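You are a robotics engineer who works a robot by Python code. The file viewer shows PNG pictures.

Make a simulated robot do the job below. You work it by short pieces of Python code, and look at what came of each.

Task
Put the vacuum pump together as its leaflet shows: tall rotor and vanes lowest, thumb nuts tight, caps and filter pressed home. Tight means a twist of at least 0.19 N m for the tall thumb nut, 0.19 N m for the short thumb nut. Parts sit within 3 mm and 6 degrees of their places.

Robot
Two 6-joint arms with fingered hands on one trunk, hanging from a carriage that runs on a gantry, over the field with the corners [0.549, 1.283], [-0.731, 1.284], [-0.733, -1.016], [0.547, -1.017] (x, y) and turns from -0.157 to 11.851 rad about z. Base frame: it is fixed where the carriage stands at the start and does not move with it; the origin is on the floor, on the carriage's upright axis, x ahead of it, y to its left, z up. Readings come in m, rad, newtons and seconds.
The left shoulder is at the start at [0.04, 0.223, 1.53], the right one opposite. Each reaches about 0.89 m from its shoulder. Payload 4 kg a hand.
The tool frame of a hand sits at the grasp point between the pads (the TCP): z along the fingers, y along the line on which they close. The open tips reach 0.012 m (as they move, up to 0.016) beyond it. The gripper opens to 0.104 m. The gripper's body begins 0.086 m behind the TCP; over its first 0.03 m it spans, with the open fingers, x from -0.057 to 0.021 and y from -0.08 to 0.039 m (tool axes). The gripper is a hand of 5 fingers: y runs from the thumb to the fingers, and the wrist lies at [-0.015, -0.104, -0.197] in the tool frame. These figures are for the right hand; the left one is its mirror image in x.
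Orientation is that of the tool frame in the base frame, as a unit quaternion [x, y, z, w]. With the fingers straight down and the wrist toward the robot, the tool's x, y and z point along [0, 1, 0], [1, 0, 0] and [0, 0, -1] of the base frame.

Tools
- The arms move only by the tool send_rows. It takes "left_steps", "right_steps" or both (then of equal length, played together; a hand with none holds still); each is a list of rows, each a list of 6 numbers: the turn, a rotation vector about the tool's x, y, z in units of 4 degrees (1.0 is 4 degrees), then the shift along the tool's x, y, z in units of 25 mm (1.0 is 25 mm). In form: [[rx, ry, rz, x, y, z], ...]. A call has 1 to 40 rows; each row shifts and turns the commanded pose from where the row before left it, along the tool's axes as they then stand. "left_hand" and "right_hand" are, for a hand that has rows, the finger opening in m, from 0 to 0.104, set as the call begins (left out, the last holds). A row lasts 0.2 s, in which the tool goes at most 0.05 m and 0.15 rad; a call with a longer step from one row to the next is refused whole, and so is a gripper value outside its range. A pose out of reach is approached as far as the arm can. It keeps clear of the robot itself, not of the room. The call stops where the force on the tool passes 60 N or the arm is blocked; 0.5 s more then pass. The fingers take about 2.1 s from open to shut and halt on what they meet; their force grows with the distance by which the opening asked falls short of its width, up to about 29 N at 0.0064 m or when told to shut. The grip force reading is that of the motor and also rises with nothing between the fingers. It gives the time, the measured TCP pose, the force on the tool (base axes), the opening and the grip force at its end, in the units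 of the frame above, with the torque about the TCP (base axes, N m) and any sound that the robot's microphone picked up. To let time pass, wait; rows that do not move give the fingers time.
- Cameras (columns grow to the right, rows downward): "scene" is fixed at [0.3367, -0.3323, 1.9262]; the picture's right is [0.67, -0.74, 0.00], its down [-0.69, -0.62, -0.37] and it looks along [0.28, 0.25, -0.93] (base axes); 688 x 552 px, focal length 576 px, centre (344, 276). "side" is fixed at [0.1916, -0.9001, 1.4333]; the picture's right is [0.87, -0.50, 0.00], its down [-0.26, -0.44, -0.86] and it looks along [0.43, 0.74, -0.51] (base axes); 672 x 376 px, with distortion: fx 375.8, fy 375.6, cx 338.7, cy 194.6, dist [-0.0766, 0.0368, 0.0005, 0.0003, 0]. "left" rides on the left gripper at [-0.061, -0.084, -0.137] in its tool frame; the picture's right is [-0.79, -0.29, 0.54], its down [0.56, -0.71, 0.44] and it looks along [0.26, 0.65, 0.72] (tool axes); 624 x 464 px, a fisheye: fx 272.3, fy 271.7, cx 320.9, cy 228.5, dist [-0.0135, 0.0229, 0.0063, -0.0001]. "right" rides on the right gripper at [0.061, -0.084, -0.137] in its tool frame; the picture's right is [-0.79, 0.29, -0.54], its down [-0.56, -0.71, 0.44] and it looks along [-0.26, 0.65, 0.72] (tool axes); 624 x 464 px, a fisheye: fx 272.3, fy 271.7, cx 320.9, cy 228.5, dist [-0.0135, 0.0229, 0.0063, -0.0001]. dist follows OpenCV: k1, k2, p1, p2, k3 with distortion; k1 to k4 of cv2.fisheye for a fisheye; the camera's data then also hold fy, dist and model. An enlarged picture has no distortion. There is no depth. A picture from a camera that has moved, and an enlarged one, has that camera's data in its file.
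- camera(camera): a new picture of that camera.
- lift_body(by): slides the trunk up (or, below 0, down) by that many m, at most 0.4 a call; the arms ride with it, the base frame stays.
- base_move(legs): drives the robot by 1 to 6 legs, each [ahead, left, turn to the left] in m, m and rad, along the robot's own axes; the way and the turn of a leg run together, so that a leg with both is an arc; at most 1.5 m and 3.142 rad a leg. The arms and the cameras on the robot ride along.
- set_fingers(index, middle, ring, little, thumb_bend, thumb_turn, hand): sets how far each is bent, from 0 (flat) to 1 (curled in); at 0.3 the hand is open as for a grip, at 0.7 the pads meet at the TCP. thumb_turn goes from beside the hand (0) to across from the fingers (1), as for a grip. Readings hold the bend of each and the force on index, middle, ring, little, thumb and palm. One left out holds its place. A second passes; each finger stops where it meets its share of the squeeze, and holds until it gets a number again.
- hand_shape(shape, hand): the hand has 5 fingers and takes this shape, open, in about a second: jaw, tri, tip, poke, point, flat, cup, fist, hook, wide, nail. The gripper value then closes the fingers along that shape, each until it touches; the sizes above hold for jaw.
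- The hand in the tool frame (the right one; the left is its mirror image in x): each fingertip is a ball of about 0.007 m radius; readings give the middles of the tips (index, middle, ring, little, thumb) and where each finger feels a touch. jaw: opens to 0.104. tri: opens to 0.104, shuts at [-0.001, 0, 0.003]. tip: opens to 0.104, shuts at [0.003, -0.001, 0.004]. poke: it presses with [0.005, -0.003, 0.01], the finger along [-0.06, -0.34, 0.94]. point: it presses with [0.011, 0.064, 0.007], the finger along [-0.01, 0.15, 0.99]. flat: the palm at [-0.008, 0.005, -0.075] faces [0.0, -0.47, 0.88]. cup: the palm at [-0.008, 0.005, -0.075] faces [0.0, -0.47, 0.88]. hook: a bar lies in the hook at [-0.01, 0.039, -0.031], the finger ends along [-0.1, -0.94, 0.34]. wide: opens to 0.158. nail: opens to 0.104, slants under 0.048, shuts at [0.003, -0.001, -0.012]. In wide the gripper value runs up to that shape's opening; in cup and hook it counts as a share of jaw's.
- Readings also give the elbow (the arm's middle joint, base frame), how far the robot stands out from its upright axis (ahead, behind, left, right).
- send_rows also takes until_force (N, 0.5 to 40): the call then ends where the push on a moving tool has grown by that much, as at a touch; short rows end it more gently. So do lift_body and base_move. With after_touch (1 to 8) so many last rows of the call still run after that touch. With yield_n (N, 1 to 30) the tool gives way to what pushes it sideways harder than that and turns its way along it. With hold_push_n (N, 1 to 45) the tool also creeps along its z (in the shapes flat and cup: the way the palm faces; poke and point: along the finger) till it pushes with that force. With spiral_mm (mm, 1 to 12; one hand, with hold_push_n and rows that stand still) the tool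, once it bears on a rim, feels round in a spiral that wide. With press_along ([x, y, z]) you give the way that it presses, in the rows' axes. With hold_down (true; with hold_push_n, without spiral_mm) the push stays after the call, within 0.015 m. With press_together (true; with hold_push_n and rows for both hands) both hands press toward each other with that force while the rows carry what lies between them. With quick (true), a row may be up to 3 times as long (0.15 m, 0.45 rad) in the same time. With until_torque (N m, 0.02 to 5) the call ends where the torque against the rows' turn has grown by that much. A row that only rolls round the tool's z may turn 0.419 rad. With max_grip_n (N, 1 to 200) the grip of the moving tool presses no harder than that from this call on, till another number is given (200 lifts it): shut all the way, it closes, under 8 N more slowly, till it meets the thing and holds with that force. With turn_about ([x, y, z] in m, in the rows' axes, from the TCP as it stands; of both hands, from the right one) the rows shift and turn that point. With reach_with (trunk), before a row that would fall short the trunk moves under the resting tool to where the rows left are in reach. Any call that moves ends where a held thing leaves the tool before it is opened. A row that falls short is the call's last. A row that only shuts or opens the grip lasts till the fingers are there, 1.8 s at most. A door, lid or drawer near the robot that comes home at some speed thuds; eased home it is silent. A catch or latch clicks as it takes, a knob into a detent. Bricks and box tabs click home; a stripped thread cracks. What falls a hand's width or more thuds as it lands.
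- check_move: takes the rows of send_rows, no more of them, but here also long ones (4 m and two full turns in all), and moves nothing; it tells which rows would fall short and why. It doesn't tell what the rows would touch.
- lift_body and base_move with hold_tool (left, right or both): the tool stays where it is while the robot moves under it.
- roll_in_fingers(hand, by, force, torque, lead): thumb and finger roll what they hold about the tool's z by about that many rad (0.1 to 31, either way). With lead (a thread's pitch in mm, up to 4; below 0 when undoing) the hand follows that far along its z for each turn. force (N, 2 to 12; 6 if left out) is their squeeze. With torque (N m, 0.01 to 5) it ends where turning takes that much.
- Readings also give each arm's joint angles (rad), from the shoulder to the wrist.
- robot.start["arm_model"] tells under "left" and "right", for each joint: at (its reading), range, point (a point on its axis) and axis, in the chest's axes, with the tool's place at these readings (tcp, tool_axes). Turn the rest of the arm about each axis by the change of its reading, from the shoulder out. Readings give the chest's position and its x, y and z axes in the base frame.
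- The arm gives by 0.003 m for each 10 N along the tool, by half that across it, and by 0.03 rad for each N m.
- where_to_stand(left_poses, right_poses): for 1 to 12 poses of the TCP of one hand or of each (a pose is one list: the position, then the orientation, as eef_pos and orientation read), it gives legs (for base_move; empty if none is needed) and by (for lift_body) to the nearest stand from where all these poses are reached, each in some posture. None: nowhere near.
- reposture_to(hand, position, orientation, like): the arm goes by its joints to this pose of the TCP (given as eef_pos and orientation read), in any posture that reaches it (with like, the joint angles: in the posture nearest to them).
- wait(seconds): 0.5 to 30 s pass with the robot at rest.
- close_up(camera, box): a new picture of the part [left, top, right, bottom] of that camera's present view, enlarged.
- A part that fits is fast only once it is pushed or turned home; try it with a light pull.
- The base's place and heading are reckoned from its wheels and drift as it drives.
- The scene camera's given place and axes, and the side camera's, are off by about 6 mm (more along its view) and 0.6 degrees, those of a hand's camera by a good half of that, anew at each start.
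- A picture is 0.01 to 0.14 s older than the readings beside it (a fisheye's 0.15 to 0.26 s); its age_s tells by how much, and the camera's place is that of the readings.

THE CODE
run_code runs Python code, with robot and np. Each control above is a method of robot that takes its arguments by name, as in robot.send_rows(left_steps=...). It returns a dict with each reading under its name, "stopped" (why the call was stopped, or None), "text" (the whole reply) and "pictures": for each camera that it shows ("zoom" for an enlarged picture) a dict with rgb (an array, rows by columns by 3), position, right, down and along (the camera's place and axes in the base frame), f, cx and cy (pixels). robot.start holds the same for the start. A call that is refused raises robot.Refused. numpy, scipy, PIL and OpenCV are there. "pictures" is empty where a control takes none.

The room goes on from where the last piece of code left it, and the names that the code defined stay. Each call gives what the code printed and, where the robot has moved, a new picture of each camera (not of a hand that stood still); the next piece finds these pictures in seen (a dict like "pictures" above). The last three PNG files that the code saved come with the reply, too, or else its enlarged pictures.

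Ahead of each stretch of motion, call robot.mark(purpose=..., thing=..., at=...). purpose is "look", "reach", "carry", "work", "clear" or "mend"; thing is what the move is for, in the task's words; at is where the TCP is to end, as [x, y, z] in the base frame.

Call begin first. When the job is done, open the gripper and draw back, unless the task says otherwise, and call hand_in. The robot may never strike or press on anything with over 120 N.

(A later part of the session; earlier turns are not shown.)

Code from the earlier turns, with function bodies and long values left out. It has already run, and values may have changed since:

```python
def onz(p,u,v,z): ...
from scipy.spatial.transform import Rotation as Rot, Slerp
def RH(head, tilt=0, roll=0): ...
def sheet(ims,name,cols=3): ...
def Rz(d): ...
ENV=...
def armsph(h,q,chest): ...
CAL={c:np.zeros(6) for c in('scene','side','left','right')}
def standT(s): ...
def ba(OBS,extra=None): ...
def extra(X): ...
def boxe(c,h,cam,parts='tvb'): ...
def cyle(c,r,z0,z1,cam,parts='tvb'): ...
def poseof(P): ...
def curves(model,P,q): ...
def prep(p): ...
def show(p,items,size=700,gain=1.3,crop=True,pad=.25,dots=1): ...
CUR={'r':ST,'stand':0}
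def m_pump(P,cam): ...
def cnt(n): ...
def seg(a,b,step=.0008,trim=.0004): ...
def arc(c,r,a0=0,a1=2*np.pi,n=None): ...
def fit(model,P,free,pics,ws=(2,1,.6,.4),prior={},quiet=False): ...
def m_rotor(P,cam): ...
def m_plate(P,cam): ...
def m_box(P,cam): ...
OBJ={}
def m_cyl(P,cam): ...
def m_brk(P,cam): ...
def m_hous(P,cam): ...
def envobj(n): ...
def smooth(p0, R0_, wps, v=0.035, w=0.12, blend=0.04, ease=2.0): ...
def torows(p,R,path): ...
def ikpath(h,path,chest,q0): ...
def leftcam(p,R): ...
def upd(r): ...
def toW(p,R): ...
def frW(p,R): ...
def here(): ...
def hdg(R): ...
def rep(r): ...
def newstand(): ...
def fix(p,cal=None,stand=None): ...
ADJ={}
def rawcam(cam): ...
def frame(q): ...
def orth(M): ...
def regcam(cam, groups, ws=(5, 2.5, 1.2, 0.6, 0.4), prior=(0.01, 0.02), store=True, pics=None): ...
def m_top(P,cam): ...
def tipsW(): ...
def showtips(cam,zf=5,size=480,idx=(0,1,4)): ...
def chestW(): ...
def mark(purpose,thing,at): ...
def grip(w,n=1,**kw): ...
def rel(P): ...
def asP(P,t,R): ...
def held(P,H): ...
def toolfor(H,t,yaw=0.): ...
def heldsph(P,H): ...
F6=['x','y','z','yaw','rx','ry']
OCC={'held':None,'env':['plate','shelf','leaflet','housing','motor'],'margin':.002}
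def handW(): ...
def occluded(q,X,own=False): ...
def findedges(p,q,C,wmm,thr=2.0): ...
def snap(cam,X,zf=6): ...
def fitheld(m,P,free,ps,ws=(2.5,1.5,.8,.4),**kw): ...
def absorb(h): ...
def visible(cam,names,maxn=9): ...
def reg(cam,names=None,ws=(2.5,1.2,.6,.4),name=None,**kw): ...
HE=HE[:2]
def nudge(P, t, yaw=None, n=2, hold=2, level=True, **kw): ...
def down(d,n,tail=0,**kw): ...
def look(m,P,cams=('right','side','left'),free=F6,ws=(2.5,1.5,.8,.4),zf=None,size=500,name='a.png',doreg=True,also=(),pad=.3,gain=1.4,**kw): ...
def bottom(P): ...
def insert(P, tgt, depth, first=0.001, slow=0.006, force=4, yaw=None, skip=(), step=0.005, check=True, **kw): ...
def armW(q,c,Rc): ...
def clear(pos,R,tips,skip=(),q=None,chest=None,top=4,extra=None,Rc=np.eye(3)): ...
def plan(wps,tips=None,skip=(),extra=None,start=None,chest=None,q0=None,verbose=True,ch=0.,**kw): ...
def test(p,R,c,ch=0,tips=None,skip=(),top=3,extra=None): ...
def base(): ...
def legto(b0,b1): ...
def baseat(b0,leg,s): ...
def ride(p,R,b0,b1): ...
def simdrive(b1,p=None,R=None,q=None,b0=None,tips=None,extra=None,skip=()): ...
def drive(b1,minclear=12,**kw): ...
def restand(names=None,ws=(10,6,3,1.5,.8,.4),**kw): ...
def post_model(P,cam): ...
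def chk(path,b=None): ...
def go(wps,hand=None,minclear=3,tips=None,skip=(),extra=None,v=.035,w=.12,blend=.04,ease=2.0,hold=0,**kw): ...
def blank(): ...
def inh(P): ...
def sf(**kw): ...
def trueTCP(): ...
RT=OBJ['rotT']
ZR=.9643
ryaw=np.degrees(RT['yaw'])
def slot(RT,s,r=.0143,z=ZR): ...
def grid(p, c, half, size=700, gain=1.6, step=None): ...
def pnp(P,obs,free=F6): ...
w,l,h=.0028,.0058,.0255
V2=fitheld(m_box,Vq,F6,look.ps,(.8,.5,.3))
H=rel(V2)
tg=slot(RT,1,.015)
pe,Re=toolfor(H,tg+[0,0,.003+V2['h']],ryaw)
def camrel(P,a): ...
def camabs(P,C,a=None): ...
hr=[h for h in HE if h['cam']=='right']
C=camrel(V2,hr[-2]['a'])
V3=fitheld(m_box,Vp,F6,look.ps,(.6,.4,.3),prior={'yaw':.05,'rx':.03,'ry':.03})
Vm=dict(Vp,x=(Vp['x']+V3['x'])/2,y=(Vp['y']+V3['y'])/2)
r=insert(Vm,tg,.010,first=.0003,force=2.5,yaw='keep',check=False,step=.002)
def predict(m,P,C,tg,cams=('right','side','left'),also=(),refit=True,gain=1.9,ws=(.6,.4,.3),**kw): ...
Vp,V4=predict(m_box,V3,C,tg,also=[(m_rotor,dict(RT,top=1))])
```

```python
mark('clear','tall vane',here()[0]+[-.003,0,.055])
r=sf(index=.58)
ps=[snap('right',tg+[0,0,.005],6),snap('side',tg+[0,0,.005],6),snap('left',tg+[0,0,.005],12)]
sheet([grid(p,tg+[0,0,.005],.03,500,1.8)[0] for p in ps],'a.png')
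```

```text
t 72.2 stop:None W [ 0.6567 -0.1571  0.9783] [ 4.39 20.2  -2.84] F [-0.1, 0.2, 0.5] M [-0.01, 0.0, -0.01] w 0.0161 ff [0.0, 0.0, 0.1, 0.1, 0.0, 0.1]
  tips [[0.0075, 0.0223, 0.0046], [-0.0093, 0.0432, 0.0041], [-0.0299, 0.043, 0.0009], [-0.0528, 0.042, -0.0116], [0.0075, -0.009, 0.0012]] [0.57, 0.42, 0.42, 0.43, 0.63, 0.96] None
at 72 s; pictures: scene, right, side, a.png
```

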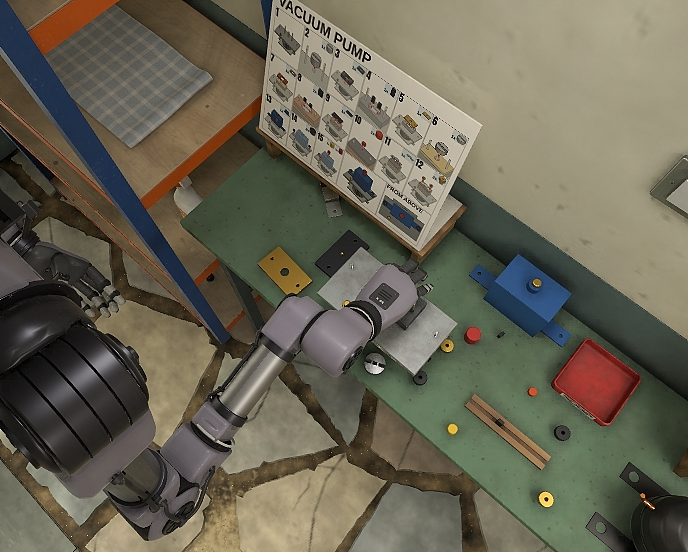

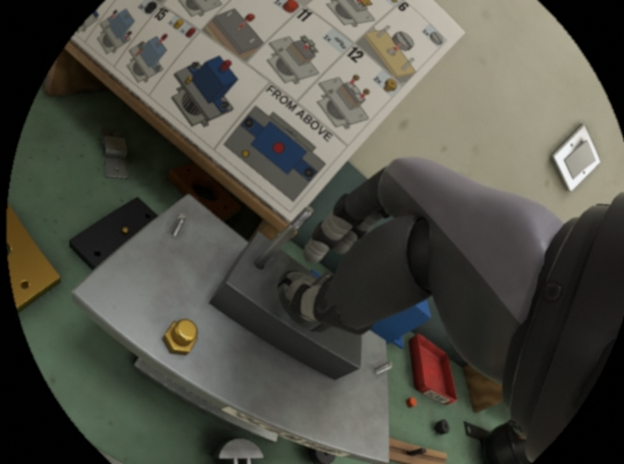

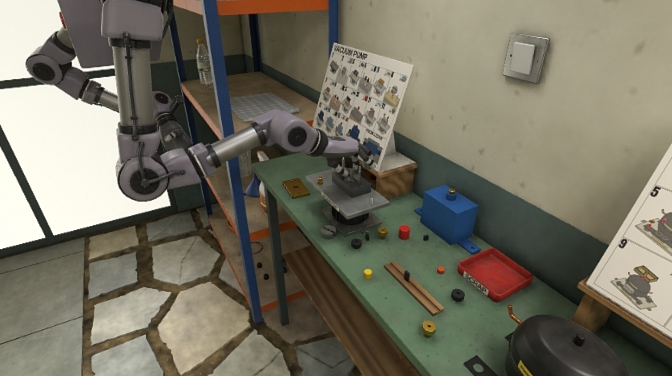

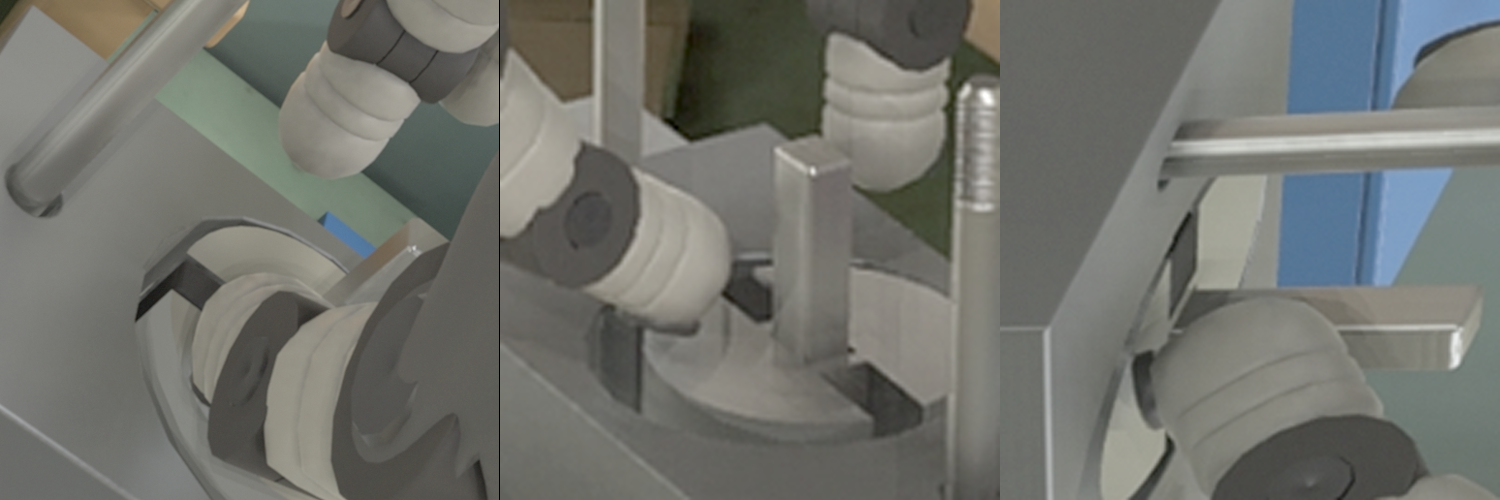

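```python
OCC['held']=None;CAL['left']=absorb([h for h in HE if h['cam']=='left'][-1]);HV=H;CV=C
V=OBJ['vT2'];pv=np.array([V['x'],V['y'],V['z']]);Rv=RH(0,9,0);PIN=np.array([.0066,.0008,.0037]);pgv=pv-[0,0,.0045]-Rv@PIN
p0,R0n=here();mark('reach','second tall vane',pgv)
r=go([(p0+[-.002,0,.07],R0n),(np.array([.645,-.31,1.04]),RH(0,14)),(pgv+[0,0,.06],Rv),(pgv+[0,0,.02],Rv)],hold=2,minclear=-1,blend=.03)
restand(ws=(3,1.5,.8,.4));print((trueTCP()[0]-pgv)*1000)
def fitv(s,RT,z=ZR):
    P=dict(x=0,y=0,z=z,yaw=RT['yaw'],hw=.0028,hl=.0058,h=.02,parts='t');P['x'],P['y'],_=slot(RT,s,.0145)
    p=snap('scene',poseof(P)[0],6);P=fit(m_box,P,['x','y'],[p],(1,.5,.3));print('r',np.hypot(P['x']-RT['x'],P['y']-RT['y']));return show(p,[(m_box,P),(m_rotor,dict(RT,top=1))],600,pad=.15,gain=1.6)
sheet([fitv(1,RT),showtips('right',5,600,(0,4))],'a.png',2)
```

```text
15 rows ikerr 0.0000 margins [0.63 0.49 0.25 1.82 1.   2.19] |j6|>0.42 qend [-0.24  0.84  1.44  1.04 -0.45 -0.22] 
   [(6.7, 'shaft', 't', 0.0), (6.7, 'stack', 't', 0.0), (11.0, 'vT2', 't', 0.98), (18.8, 'studL', 'i', 0.0), (18.8, 'studR', 'l', 0.0), (29.8, 'rail', 't', 0.98)]
t 75.7 stop:None W [ 0.6306 -0.4498  0.8887] [ 0.02  9.   -0.08] F [-0.9, -0.3, 0.4] M [-0.02, 0.06, -0.01] w 0.0183 ff [0.0, 0.0, 0.1, 0.1, 0.0, 0.0]
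  > right joints allow a turn about the tool's z of: [0.0, 0.0]
  miss mm [-0.86  0.08  2.32] deg [-0.08 -0.    0.  ]
['housing', 'red', 'yellow', 'blackN1', 'brassN1', 'brassN2']
right reg [-1.05  0.36  0.09] [-0.   -0.09  0.05] [(543, 0.98), (171, 0.92), (123, 0.99), (150, 0.66), (147, 0.84), (146, 0.79)]
stand [-1.2025 -0.9027  0.0594] dz -2.1522748390384594
[-1.4661 -0.0577 20.1667]
{'x': 662.39, 'y': -150.28} [('scene', 42, 0.64)]
r 0.012990435287474022
at 76 s; pictures: scene, right, side, a.png
```

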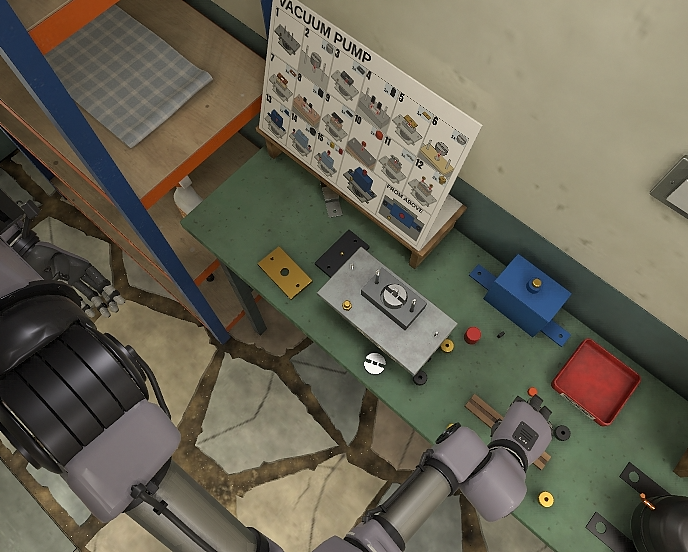

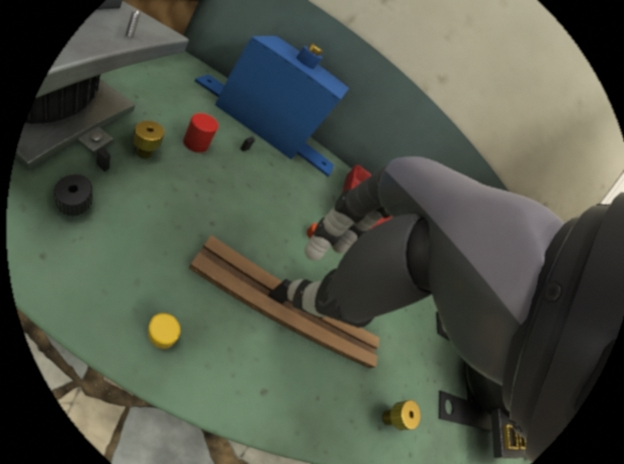

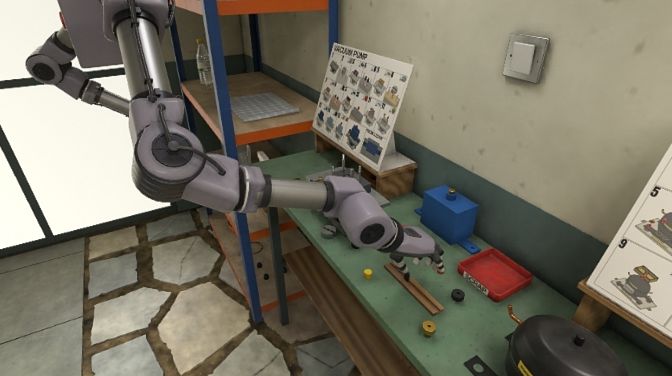

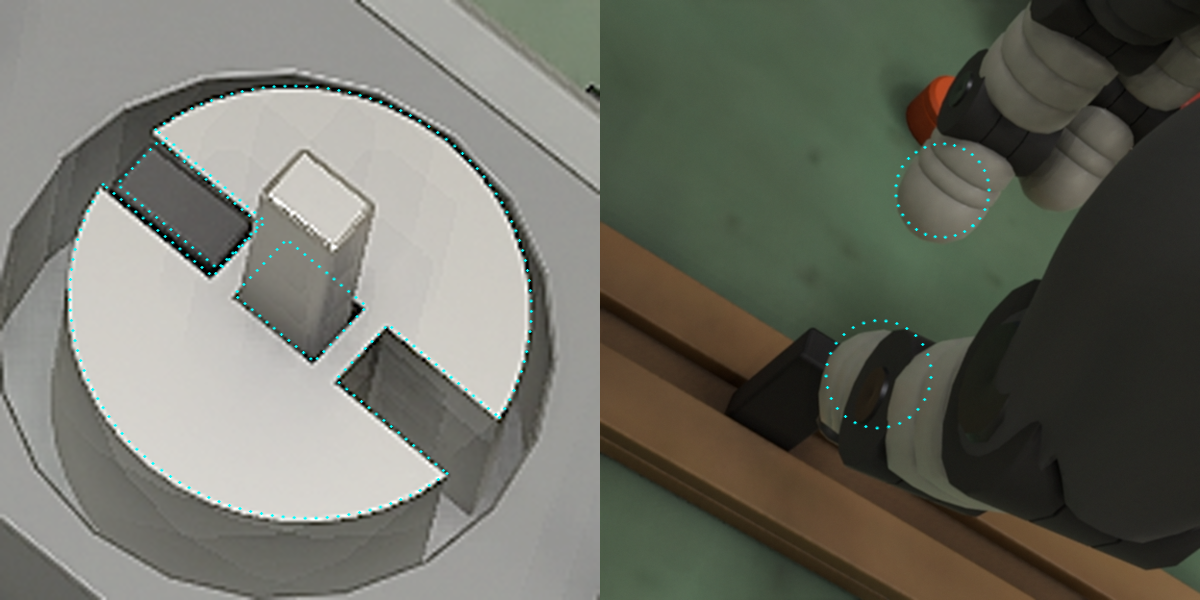

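```python
def goT(p,R,n=3,hold=0,**kw):
    # straight move by the camera-measured offset
    pt,Rt=trueTCP();p0,R0_=here();p1=p0+(np.array(p)-pt);R1=R@Rt.T@R0_;sl=Slerp([0,1],Rot.from_matrix([R0_,R1]))
    s=(1-np.cos(np.pi*np.arange(1,n+1)/n))/4+np.arange(1,n+1)/n/2
    r=upd(robot.send_rows(right_steps=torows(p0,R0_,[(p0+(p1-p0)*a,sl(min(a,1)).as_matrix()) for a in s])+[[0.]*6]*hold,**kw));rep(r);return r
PIN=np.array([.0068,.0045,.0037]);pgv=pv-[0,0,.004]-Rv@PIN
r=goT(pgv,Rv,3)
r=sf(index=.7,thumb_bend=.7,thumb_turn=.95)
V=dict(OBJ['vT2'],parts='tv',h=.0255)
V1=look(m_box,V,('right','side'),ws=(2,1.2,.8,.4),zf={'right':8},pad=.6,gain=1.8);inh(V1)
```

```text
t 76.8 stop:None W [ 0.627  -0.4493  0.8671] [ 0.07  9.   -0.08] F [1.1, 0.1, -1.0] M [0.02, 0.0, -0.02] w 0.0183 ff [0.1, 0.0, 0.0, 0.0, 0.1, 0.0]
  > right joints allow a turn about the tool's z of: [0.0, -1.222]
t 78.0 stop:None W [ 0.6262 -0.4498  0.8666] [ 0.07  9.   -0.08] F [1.2, -0.7, 0.5] M [-0.02, 0.0, 0.02] w 0.0019 ff [4.8, 0.0, 0.1, 0.1, 4.2, 0.0]
  tips [[0.0054, 0.0087, 0.0048], [-0.0093, 0.0432, 0.0041], [-0.0299, 0.043, 0.0009], [-0.0528, 0.042, -0.0116], [0.0071, -0.0083, 0.0023]] [0.69, 0.42, 0.42, 0.43, 0.69, 0.98] [[0.0069, 0.0044, 0.0039], None, None, None, [0.0075, -0.0013, 0.0019]]
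['housing', 'red', 'yellow', 'blackN1', 'brassN1', 'brassN2']
right reg [ 0.84  0.26 -0.66] [-0.1  -0.06 -0.  ] [(547, 0.95), (171, 0.93), (123, 0.99), (150, 0.73), (145, 0.81), (147, 0.81)]
{'x': 631.75, 'y': -443.7, 'z': 867.79, 'yaw': 0.44, 'rx': 0.33, 'ry': -0.92} [('right', 29, 0.76), ('side', 39, 0.36)]
in hand [ 6.1  5.7 -0.3] [0.5 8.1 0.4]
at 78 s; pictures: scene, right, side, a.png
```

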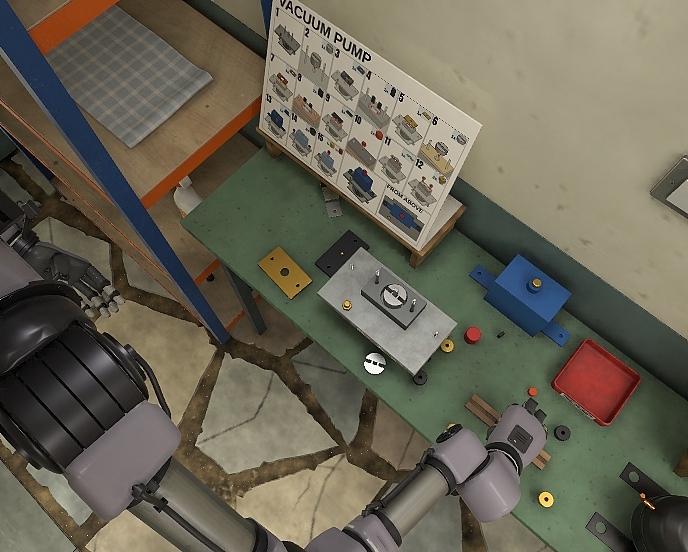

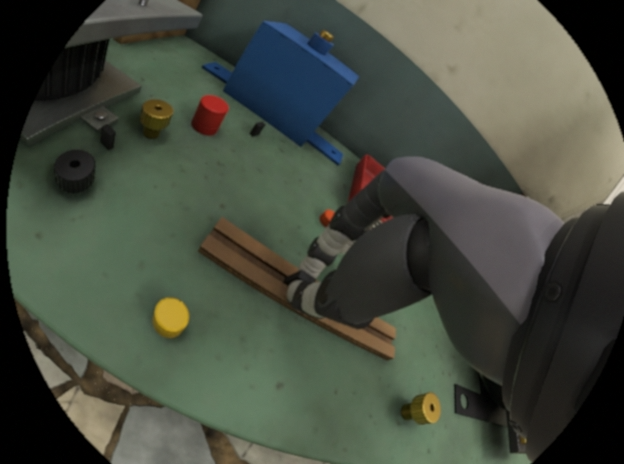

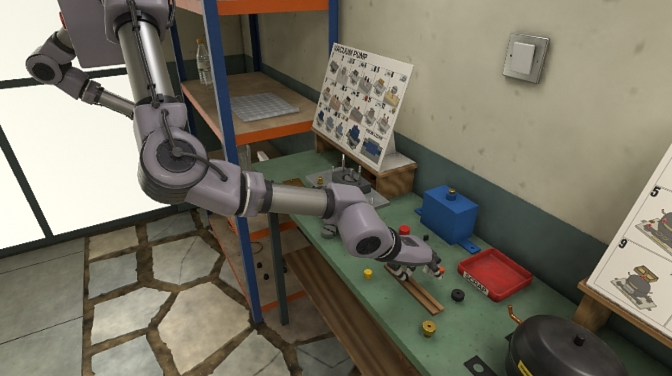

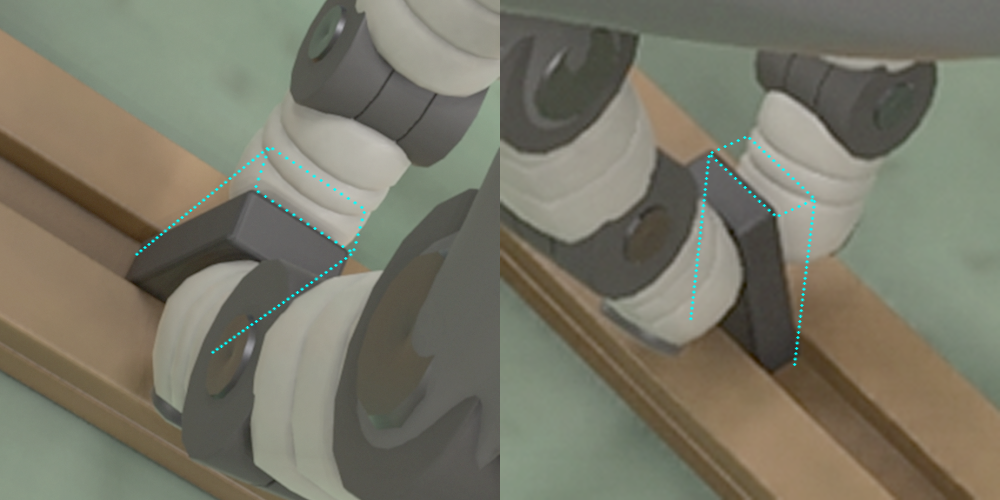

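```python
mark('carry','second tall vane',slot(RT,-1)+[0,-.008,.014])
p0,R0n=here();path=[(p0+d,R0n) for d in([.002,0,0],[.004,0,.0005],[.004,0,.004],[.004,0,.012],[.004,0,.022])]
r=upd(robot.send_rows(right_steps=torows(p0,R0n,path)+[[0.]*6]*2));rep(r);print(r['right_fingertips'],r['right_touch'])
reg('right');Vp=camabs(dict(V,parts='tvb'),CV);c=poseof(Vp)[0]-[0,0,.012]
look.ps=[snap('right',c,7),snap('side',c,6)]
gs=[grid(p,c,.022,600,1.9) for p in look.ps];sheet([g[0] for g in gs],'a.png')
```

```text
t 79.5 stop:None W [ 0.6308 -0.4505  0.8893] [ 0.07  9.08 -0.16] F [-0.1, -0.7, -0.2] M [0.03, 0.0, -0.01] w 0.0011 ff [6.9, 0.0, 0.1, 0.0, 6.8, 0.0]
  > right joints allow a turn about the tool's z of: [3.142, 0.0]
[[0.0061, 0.0115, 0.0052], [-0.0093, 0.0432, 0.0041], [-0.0299, 0.043, 0.0009], [-0.0528, 0.042, -0.0116], [0.0086, -0.0032, 0.0014]] [[0.0072, 0.0072, 0.0029], None, None, None, [0.0072, 0.0012, 0.0019]]
['housing', 'red', 'yellow', 'blackN1', 'brassN1', 'brassN2', 'orange']
right reg [ 0.39  0.07 -1.04] [-0.1  -0.06 -0.06] [(544, 0.96), (171, 0.93), (123, 0.99), (151, 0.73), (147, 0.83), (148, 0.8), (51, 0.98)]
at 80 s; pictures: scene, right, side, a.png
```

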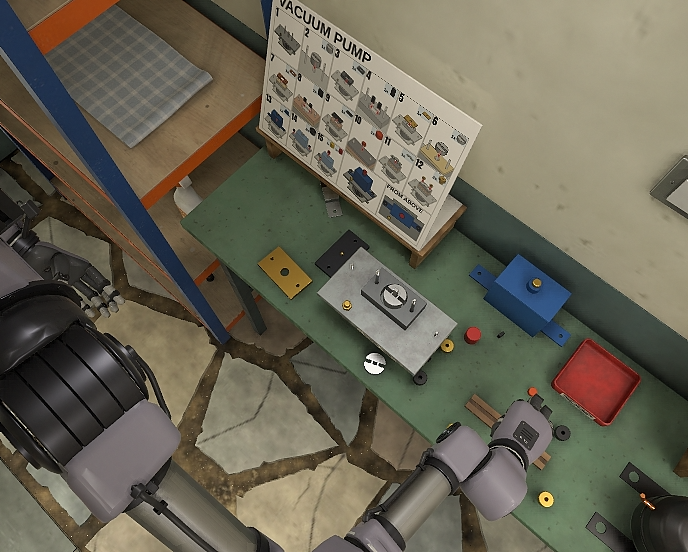

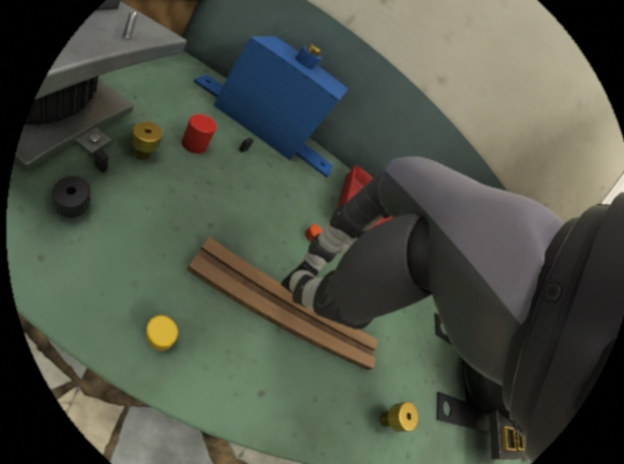

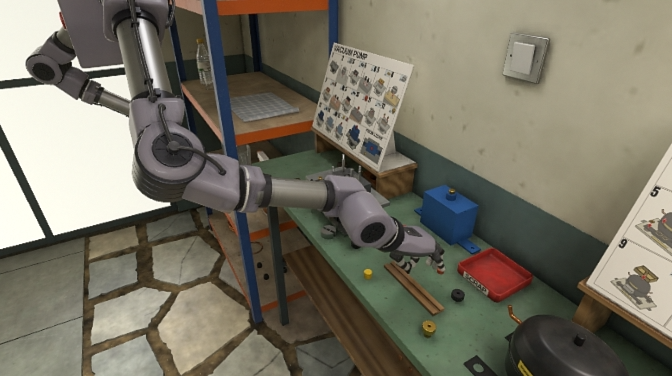

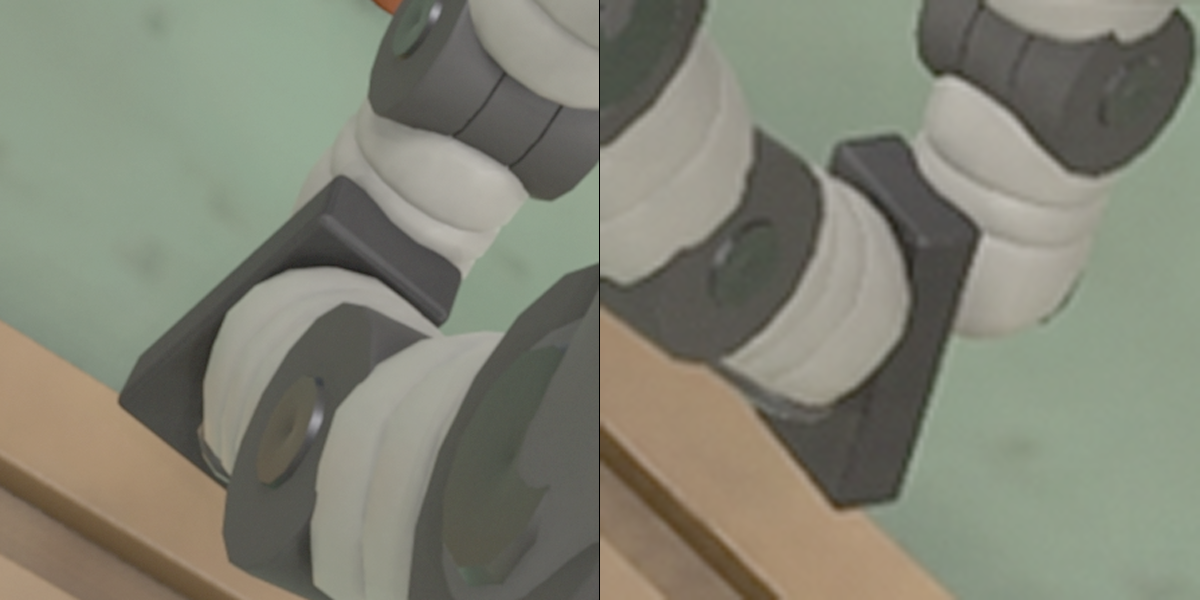

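```python
g=[a[1] for a in gs]
Vq=pnp(Vp,[([w,l,0],g[0](342,172)),([-w,-l,0],g[0](443,327)),([w,-l,0],g[0](464,270)),([-w,l,-h],g[0](116,402)),([w,l,-h],g[0](138,354)),([w,-l,0],g[1](381,233)),([-w,l,0],g[1](234,146)),([-w,-l,-h],g[1](238,510)),([w,-l,-h],g[1](299,499))])
V2=fitheld(m_box,Vq,F6,look.ps,(.6,.4,.3),prior={'yaw':.05,'rx':.03,'ry':.03});H=inh(V2);C=camrel(V2,ADJ['right']);EX=heldsph(V2,H);ENV.pop('vT2',None)
def relT(P):
    t,R=poseof(P);p,Rt=trueTCP();return Rt.T@(t-p),Rt.T@R
H=relT(V2)
tg=slot(RT,-1,.0147);ph,Rh=toolfor(H,slot(RT,-1,.017)+[0,0,.009+V2['h']],ryaw);print(hdg(Rh));p0,R0n=here()
wps=[(np.array([.645,-.33,1.04]),Rh),(ph+[0,0,.07],Rh),(ph,Rh)]
r=go(wps,extra=EX,skip=('rail','table'),v=.03,blend=.03,hold=2,ease=2.5);print(r['right_fingertips'])
OCC['held']=np.array([np.r_[here()[0],.015]])
Vp,V3=predict(m_box,V2,C,tg,ws=(1,.6,.4,.3))
```

```text
pnp res [-1.1  0.4  2.  -2.6 -0.1  2.7 -1.8  0.1  1.  -0.7 -0.4 -0.6 -1.2 -0.7  0.5  1.2  1.1  0.7]
{'x': 636.66, 'y': -443.17, 'z': 891.8, 'yaw': -6.84, 'rx': 1.7, 'ry': 8.03} [('right', 55, 0.95), ('side', 75, 0.85)]
in hand [ 7.3  6.2 -1.6] [-0.2 17.2 -7.1]
[ 5.8406 17.1648 -2.0415]
17 rows ikerr 0.0000 margins [0.54 0.67 0.24 1.86 0.96 2.04] |j6|>0.36 qend [-0.26  0.27  2.12  0.19 -0.9   0.06] 
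   [(6.9, 'shaft', 't', 0.98), (8.0, 'stack', 'held', 0.98), (13.6, 'studR', 'held', 0.86), (34.0, 'plate', 'held', 0.98), (42.3, 'motor', 'held', 0.98), (45.6, 'studL', 'i', 0.98)]
t 83.4 stop:None W [ 0.6602 -0.1872  0.9957] [ 5.31 16.78 -1.68] F [-0.1, 0.5, 0.5] M [0.0, 0.0, -0.01] w 0.001 ff [7.1, 0.0, 0.1, 0.0, 6.9, 0.0]
  > right joints allow a turn about the tool's z of: [1.396, -2.094]
  miss mm [2.52 0.85 0.95] deg [ 0.31  0.41 -0.43]
[[0.0061, 0.0115, 0.0052], [-0.0093, 0.0432, 0.0041], [-0.0299, 0.043, 0.0009], [-0.0528, 0.042, -0.0116], [0.008, -0.004, -0.0003]]
['pump', 'grey', 'black', 'rotS', 'bracket', 'blackN1', 'blackN2', 'orange']
right reg [ 1.06  0.95 -0.16] [ 0.04 -0.06 -0.04] [(210, 0.55), (322, 0.65), (109, 0.94), (312, 0.94), (423, 0.78), (60, 0.73), (155, 0.68), (109, 0.65)]
['pump', 'grey', 'brass', 'black', 'rotS', 'housing', 'yellow', 'blackN1', 'blackN2']
left reg [-0.02  0.17  0.13] [ 0.    0.03 -0.02] [(190, 0.58), (405, 0.79), (377, 0.94), (318, 0.94), (323, 0.97), (355, 0.73), (127, 0.83), (157, 0.78), (129, 0.85)]
pred [ 2.43 -1.24  9.56] [-1.9   0.35  0.35]
{'x': 664.56, 'y': -179.07, 'z': 999.38, 'yaw': -7.83, 'rx': -0.11, 'ry': -0.76} [('right', 60, 0.78), ('side', 78, 0.88), ('left', 75, 0.92)]
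fit [ 3.35 -1.16  9.58]
at 83 s; pictures: scene, right, side, a.png
```

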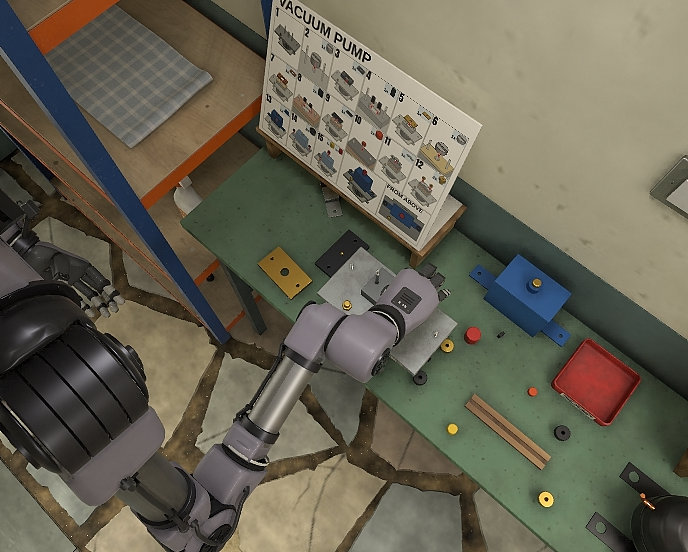

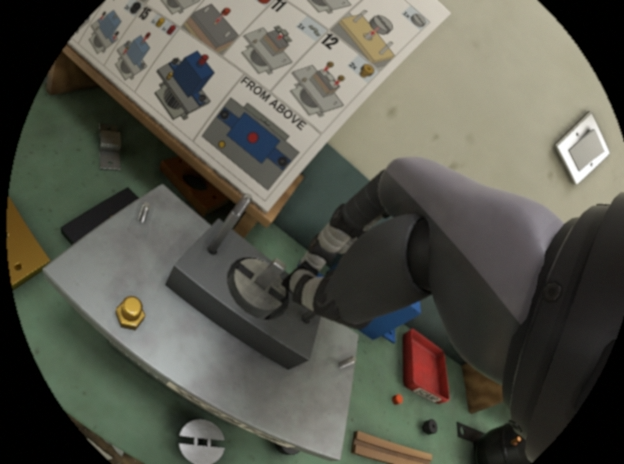

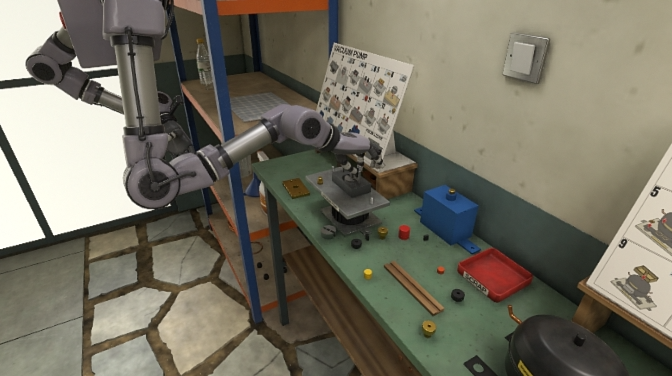

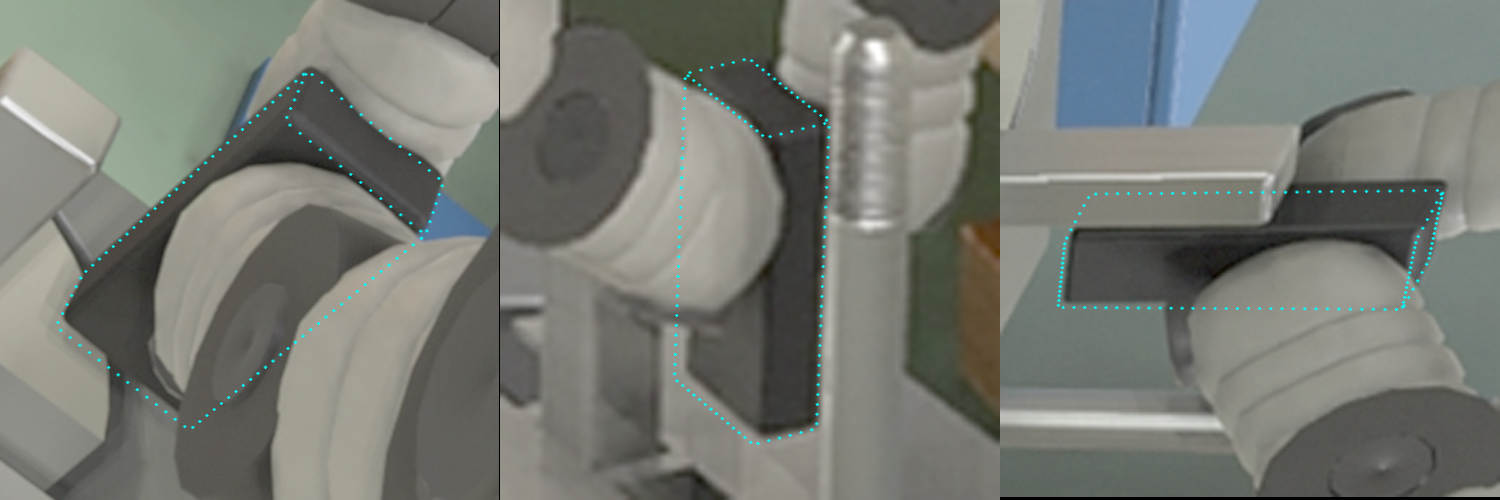

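```python
c=poseof(V3)[0]-[0,0,.012]
gs=[grid(p,c,.019,500,2.0) for p in look.ps];sheet([g[0] for g in gs]+[show(p,[(m_box,V3)],500,pad=.15,gain=2.0) for p in look.ps],'a.png')
```

```text
at 83 s; pictures: a.png
```

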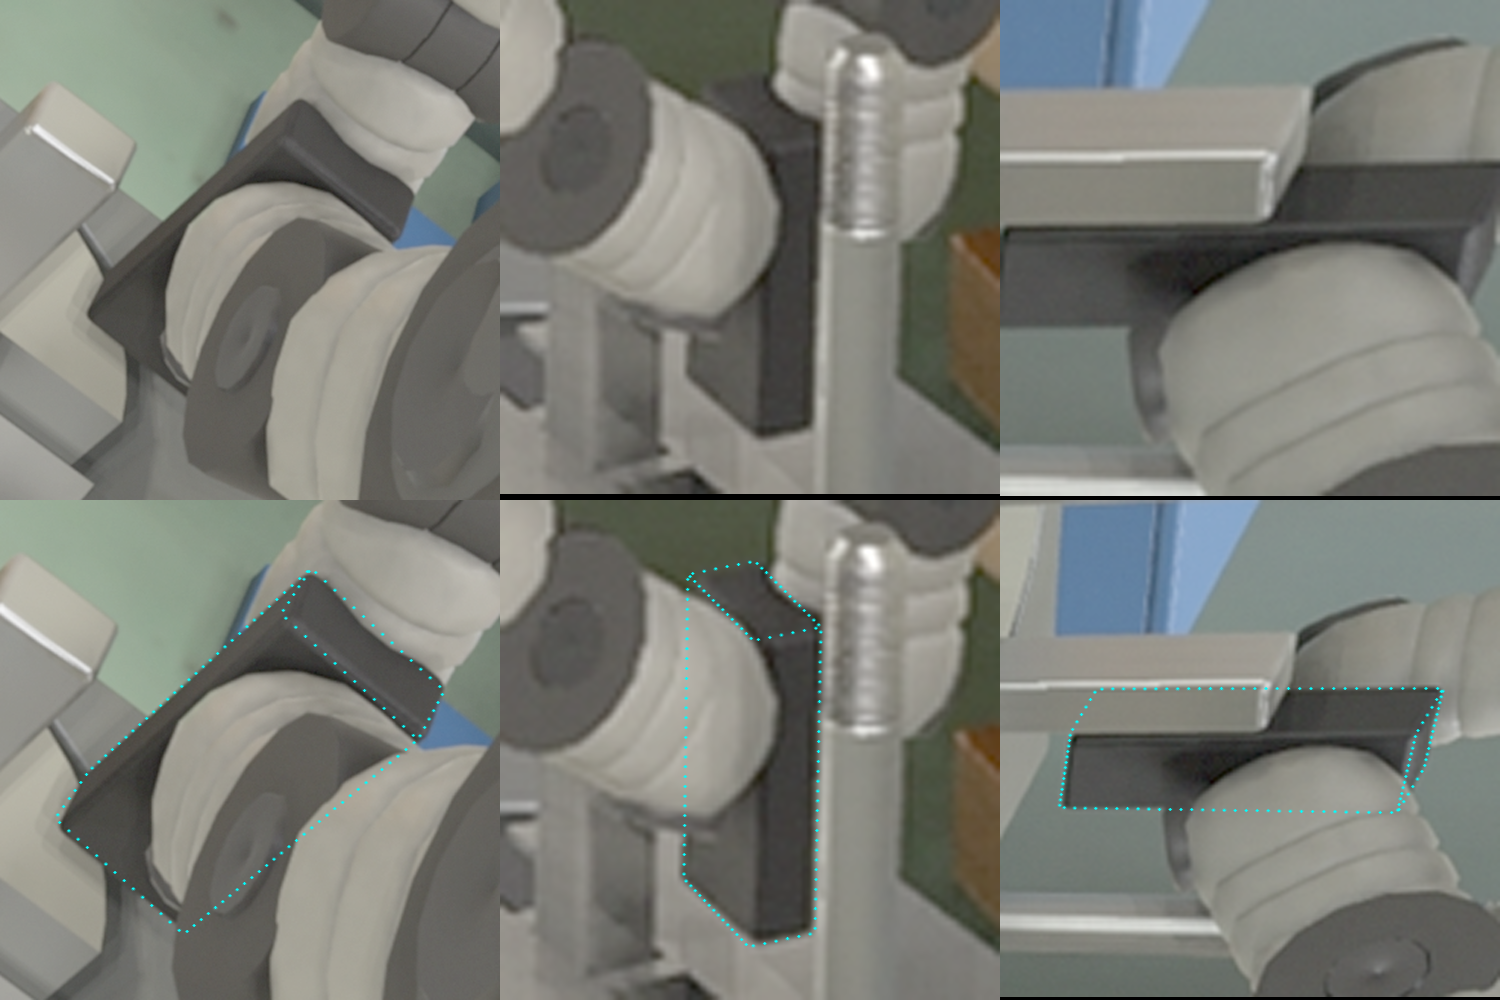

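```python
def fitpos(m,P,ps=None,dims=('hw','hl'),ws=(1,.6,.4,.3),ang=.012):
    Pf=fitheld(m,P,F6+list(dims),ps or look.ps,ws,prior={'yaw':ang,'rx':ang,'ry':ang,**{k:.0002 for k in dims}});return {**Pf,**{k:P[k] for k in dims}}
V3=fitpos(m_box,dict(Vp,h=.0252,z=Vp['z']-.0001),ang=.004);print((bottom(V3)-tg)*1000);C=camrel(V3,ADJ['right'])
V4=nudge(V3,tg+[0,0,.003+V3['h']],ryaw,n=2);print(CUR['r']['right_fingertips'])
Vp,_=predict(m_box,V3,C,tg,refit=False,also=[(m_rotor,dict(RT,top=1))]);V4=fitpos(m_box,Vp,ws=(.6,.4,.3),ang=.004);print((bottom(V4)-tg)*1000)
```

```text
{'x': 664.57, 'y': -178.87, 'z': 999.26, 'yaw': -6.62, 'rx': -0.15, 'ry': -0.59, 'hw': 2.94, 'hl': 5.54} [('right', 67, 0.88), ('side', 78, 0.94), ('left', 72, 0.93)]
[ 3.2828 -0.9745  9.7568]
t 84.5 stop:None W [ 0.6556 -0.1871  0.9882] [10.76 16.28 -1.45] F [-1.1, -0.2, 0.0] M [-0.03, -0.01, 0.02] w 0.001 ff [7.0, 0.1, 0.0, 0.1, 7.0, 0.1]
  > right joints allow a turn about the tool's z of: [2.443, -1.92]
[[0.0061, 0.0115, 0.0052], [-0.0093, 0.0432, 0.0041], [-0.0299, 0.043, 0.0009], [-0.0528, 0.042, -0.0116], [0.008, -0.004, -0.0003]]
['pump', 'grey', 'brass', 'rotS', 'bracket', 'blackN1', 'blackN2', 'orange']
right reg [ 2.07  0.01 -0.04] [-0.06 -0.04 -0.01] [(200, 0.44), (280, 0.59), (247, 0.73), (311, 0.94), (416, 0.77), (74, 0.66), (155, 0.62), (109, 0.66)]
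['pump', 'grey', 'brass', 'black', 'rotS', 'housing', 'yellow', 'blackN1', 'blackN2']
left reg [ 1.49 -0.09 -0.19] [-0.03  0.01 -0.07] [(180, 0.61), (398, 0.78), (378, 0.94), (318, 0.92), (329, 0.96), (356, 0.66), (127, 0.83), (157, 0.81), (130, 0.87)]
pred [-0.57 -0.67  2.57] [-1.07 -0.08 -0.05]
{'x': 660.55, 'y': -179.11, 'z': 992.61, 'yaw': 5.9, 'rx': 1.03, 'ry': 0.67, 'hw': 2.73, 'hl': 6.23} [('right', 56, 0.82), ('side', 79, 0.78), ('left', 86, 0.79)]
[-1.2922 -0.6931  3.1172]
at 84 s; pictures: scene, right, side, a.png
```

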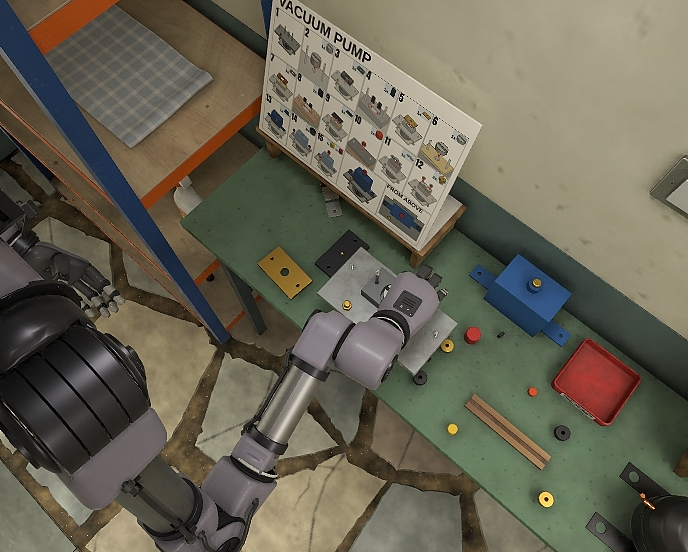

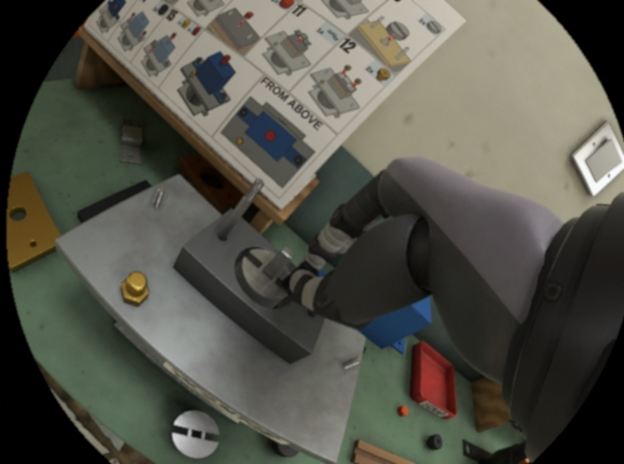

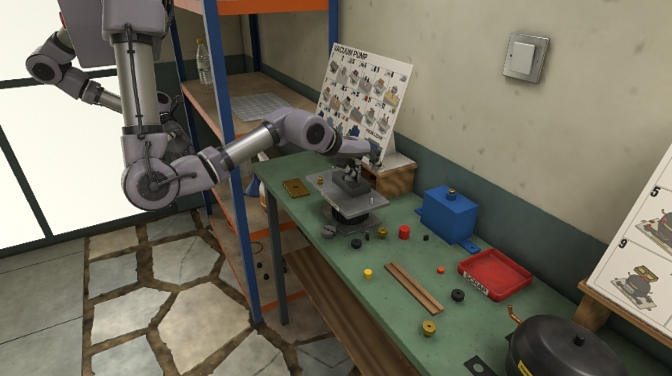

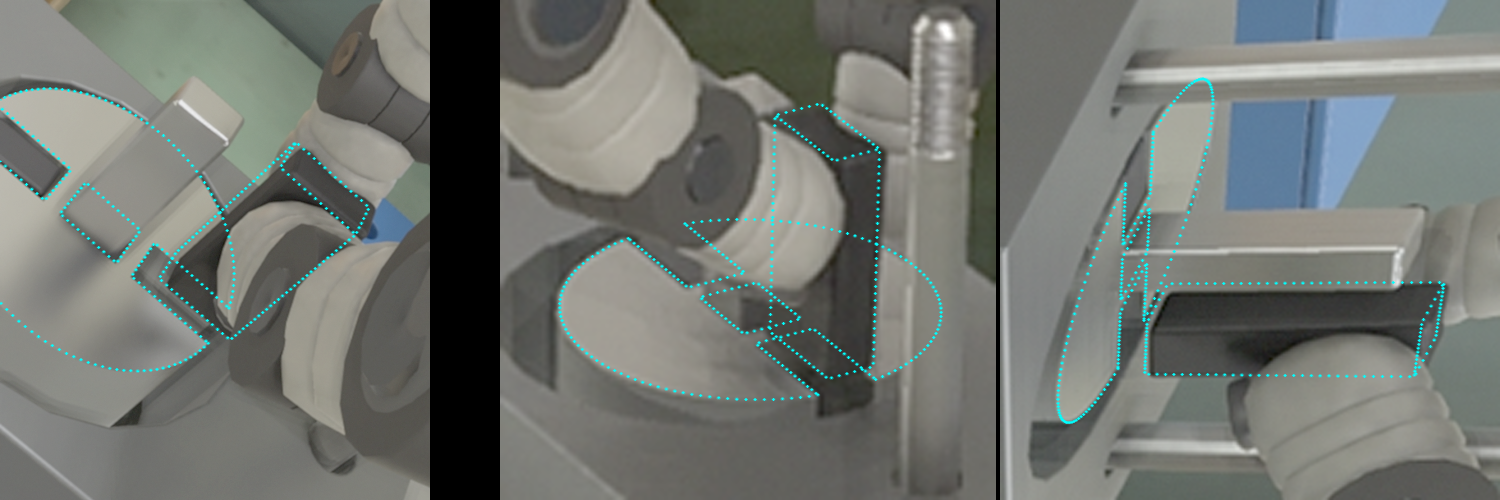

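```python
c=bottom(Vp)+[0,0,.008];pr2=snap('right',c,9)
ims=[]
for p in (pr2,look.ps[1]):
    ims.append(grid(p,c,.02,720,2.2)[0])
gs=[grid(p,c,.02,720,2.2) for p in (pr2,look.ps[1])]
sheet(ims,'a.png',2)
```

```text
at 84 s; pictures: a.png
```

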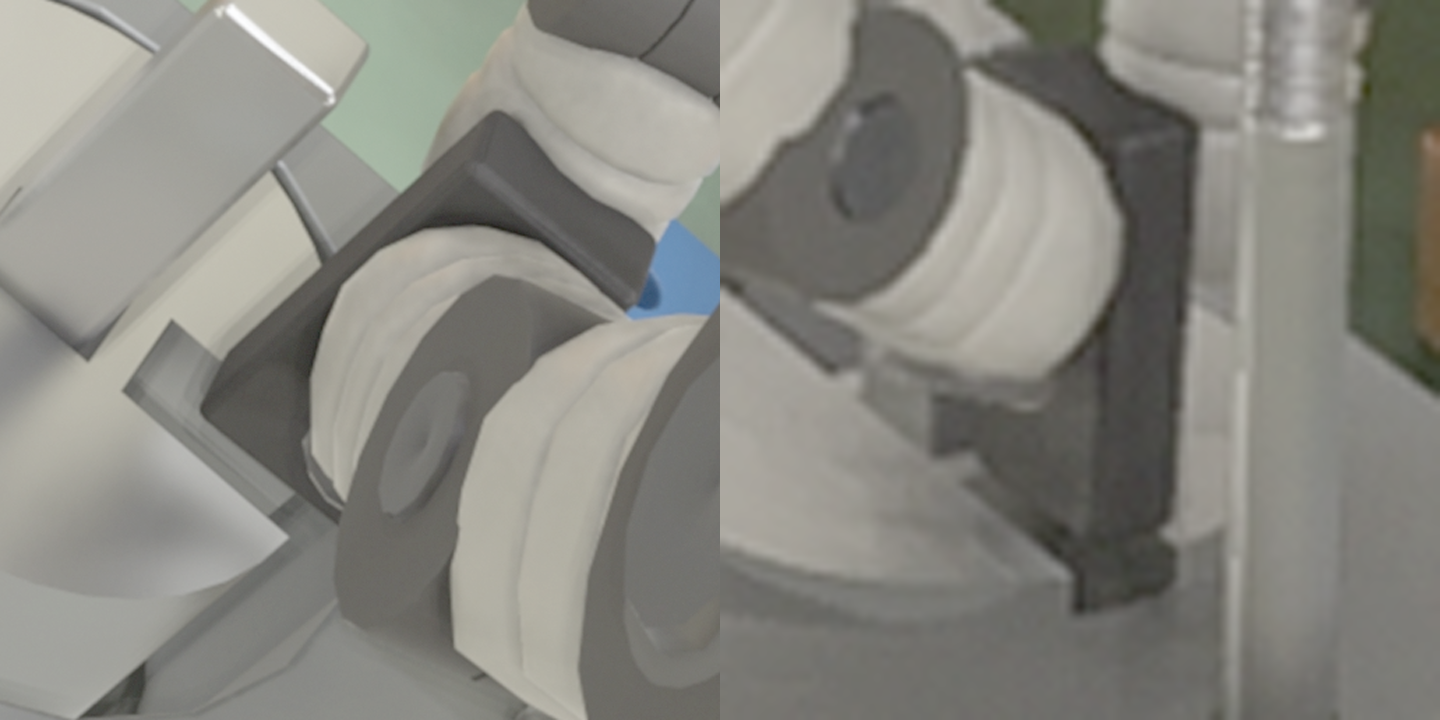

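```python
g=[a[1] for a in gs]
def ln(g,a,b,z):
    A=onz(fix(g(*a)[0]),*g(*a)[1:],z);B=onz(fix(g(*b)[0]),*g(*b)[1:],z);d=A-B;print('yaw %.1f'%np.degrees(np.arctan2(-d[0],d[1])),A[:2],B[:2],'mid',(A+B)[:2]/2)
ln(g[0],(123,391),(288,538),ZR);ln(g[0],(203,412),(336,522),.9673);ln(g[0],(478,168),(632,300),.9925)
Vq=pnp(dict(Vp,rx=0,ry=0),[([w,l,0],g[0](497,106)),([-w,-l,0],g[0](634,311)),([w,-l,0],g[0](660,240)),([-w,l,-.0252],g[0](199,410)),([w,l,-.0252],g[0](223,359)),([w,-l,0],g[1](478,124)),([-w,l,0],g[1](255,61)),([w,l,0],g[1](368,42)),([-w,-l,-.0252],g[1](366,545)),([w,-l,-.0252],g[1](452,524))])
print(np.degrees([Vq['yaw'],Vq['rx'],Vq['ry']]),(bottom(Vq)-tg)*1000,tg)
```

```text
yaw -2.2 [ 0.6581 -0.1702] [ 0.6577 -0.1828] mid [ 0.6579 -0.1765]
yaw 0.8 [ 0.6579 -0.1742] [ 0.658 -0.184] mid [ 0.6579 -0.1791]
yaw 0.6 [ 0.6584 -0.1744] [ 0.6585 -0.1852] mid [ 0.6585 -0.1798]
pnp res [-0.1  0.8  1.1 -3.2 -0.9  2.7 -3.8  4.1  3.3 -4.  -0.  -0.7  2.7 -0.5 -1.1 -0.8  0.5 -0.1  0.  -0.3]
[2.0131 0.2861 1.7671] [-1.6118 -1.4881  3.127 ] [ 0.6616 -0.178   0.9643]
at 84 s; pictures: none, as the robot has not moved
```

```python
Vm=asP(Vp,tg+[-.001,-.001,.003+Vp['h']],Rz(ryaw+3.0));C=camrel(Vm,ADJ['right'])
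r=insert(Vm,tg,.011,first=.0003,force=2.5,yaw=ryaw,check=False,step=.002);print(r['right_fingertips'])
Vp,_=predict(m_box,Vm,C,tg,refit=False,also=[(m_rotor,dict(RT,top=1))])
```

```text
t 86.4 stop:None W [ 0.6567 -0.1862  0.976 ] [ 7.71 16.29 -1.34] F [-0.6, 0.1, 0.1] M [0.03, -0.02, 0.01] w 0.001 ff [6.8, 0.0, 0.0, 0.0, 7.6, 0.0]
  > right joints allow a turn about the tool's z of: [2.443, -2.094]
  moved mm [  1.1   0.9 -12.2]
[[0.0061, 0.0115, 0.0052], [-0.0093, 0.0432, 0.0041], [-0.0299, 0.043, 0.0009], [-0.0528, 0.042, -0.0116], [0.008, -0.004, -0.0003]]
['pump', 'grey', 'rotS', 'bracket', 'blackN1', 'blackN2', 'orange']
right reg [0.68 1.88 0.49] [-0.   -0.13 -0.09] [(206, 0.44), (267, 0.58), (318, 0.92), (416, 0.77), (69, 0.77), (140, 0.71), (109, 0.83)]
['pump', 'grey', 'brass', 'black', 'rotS', 'housing', 'yellow', 'blackN1', 'blackN2']
left reg [1.27 0.38 0.1 ] [ 0.01  0.   -0.05] [(166, 0.57), (366, 0.78), (377, 0.93), (318, 0.96), (328, 0.96), (339, 0.67), (127, 0.84), (157, 0.76), (132, 0.89)]
pred [ 0.59  0.21 -6.87] [-1.54  0.16 -0.09]
at 86 s; pictures: scene, right, side, a.png
```

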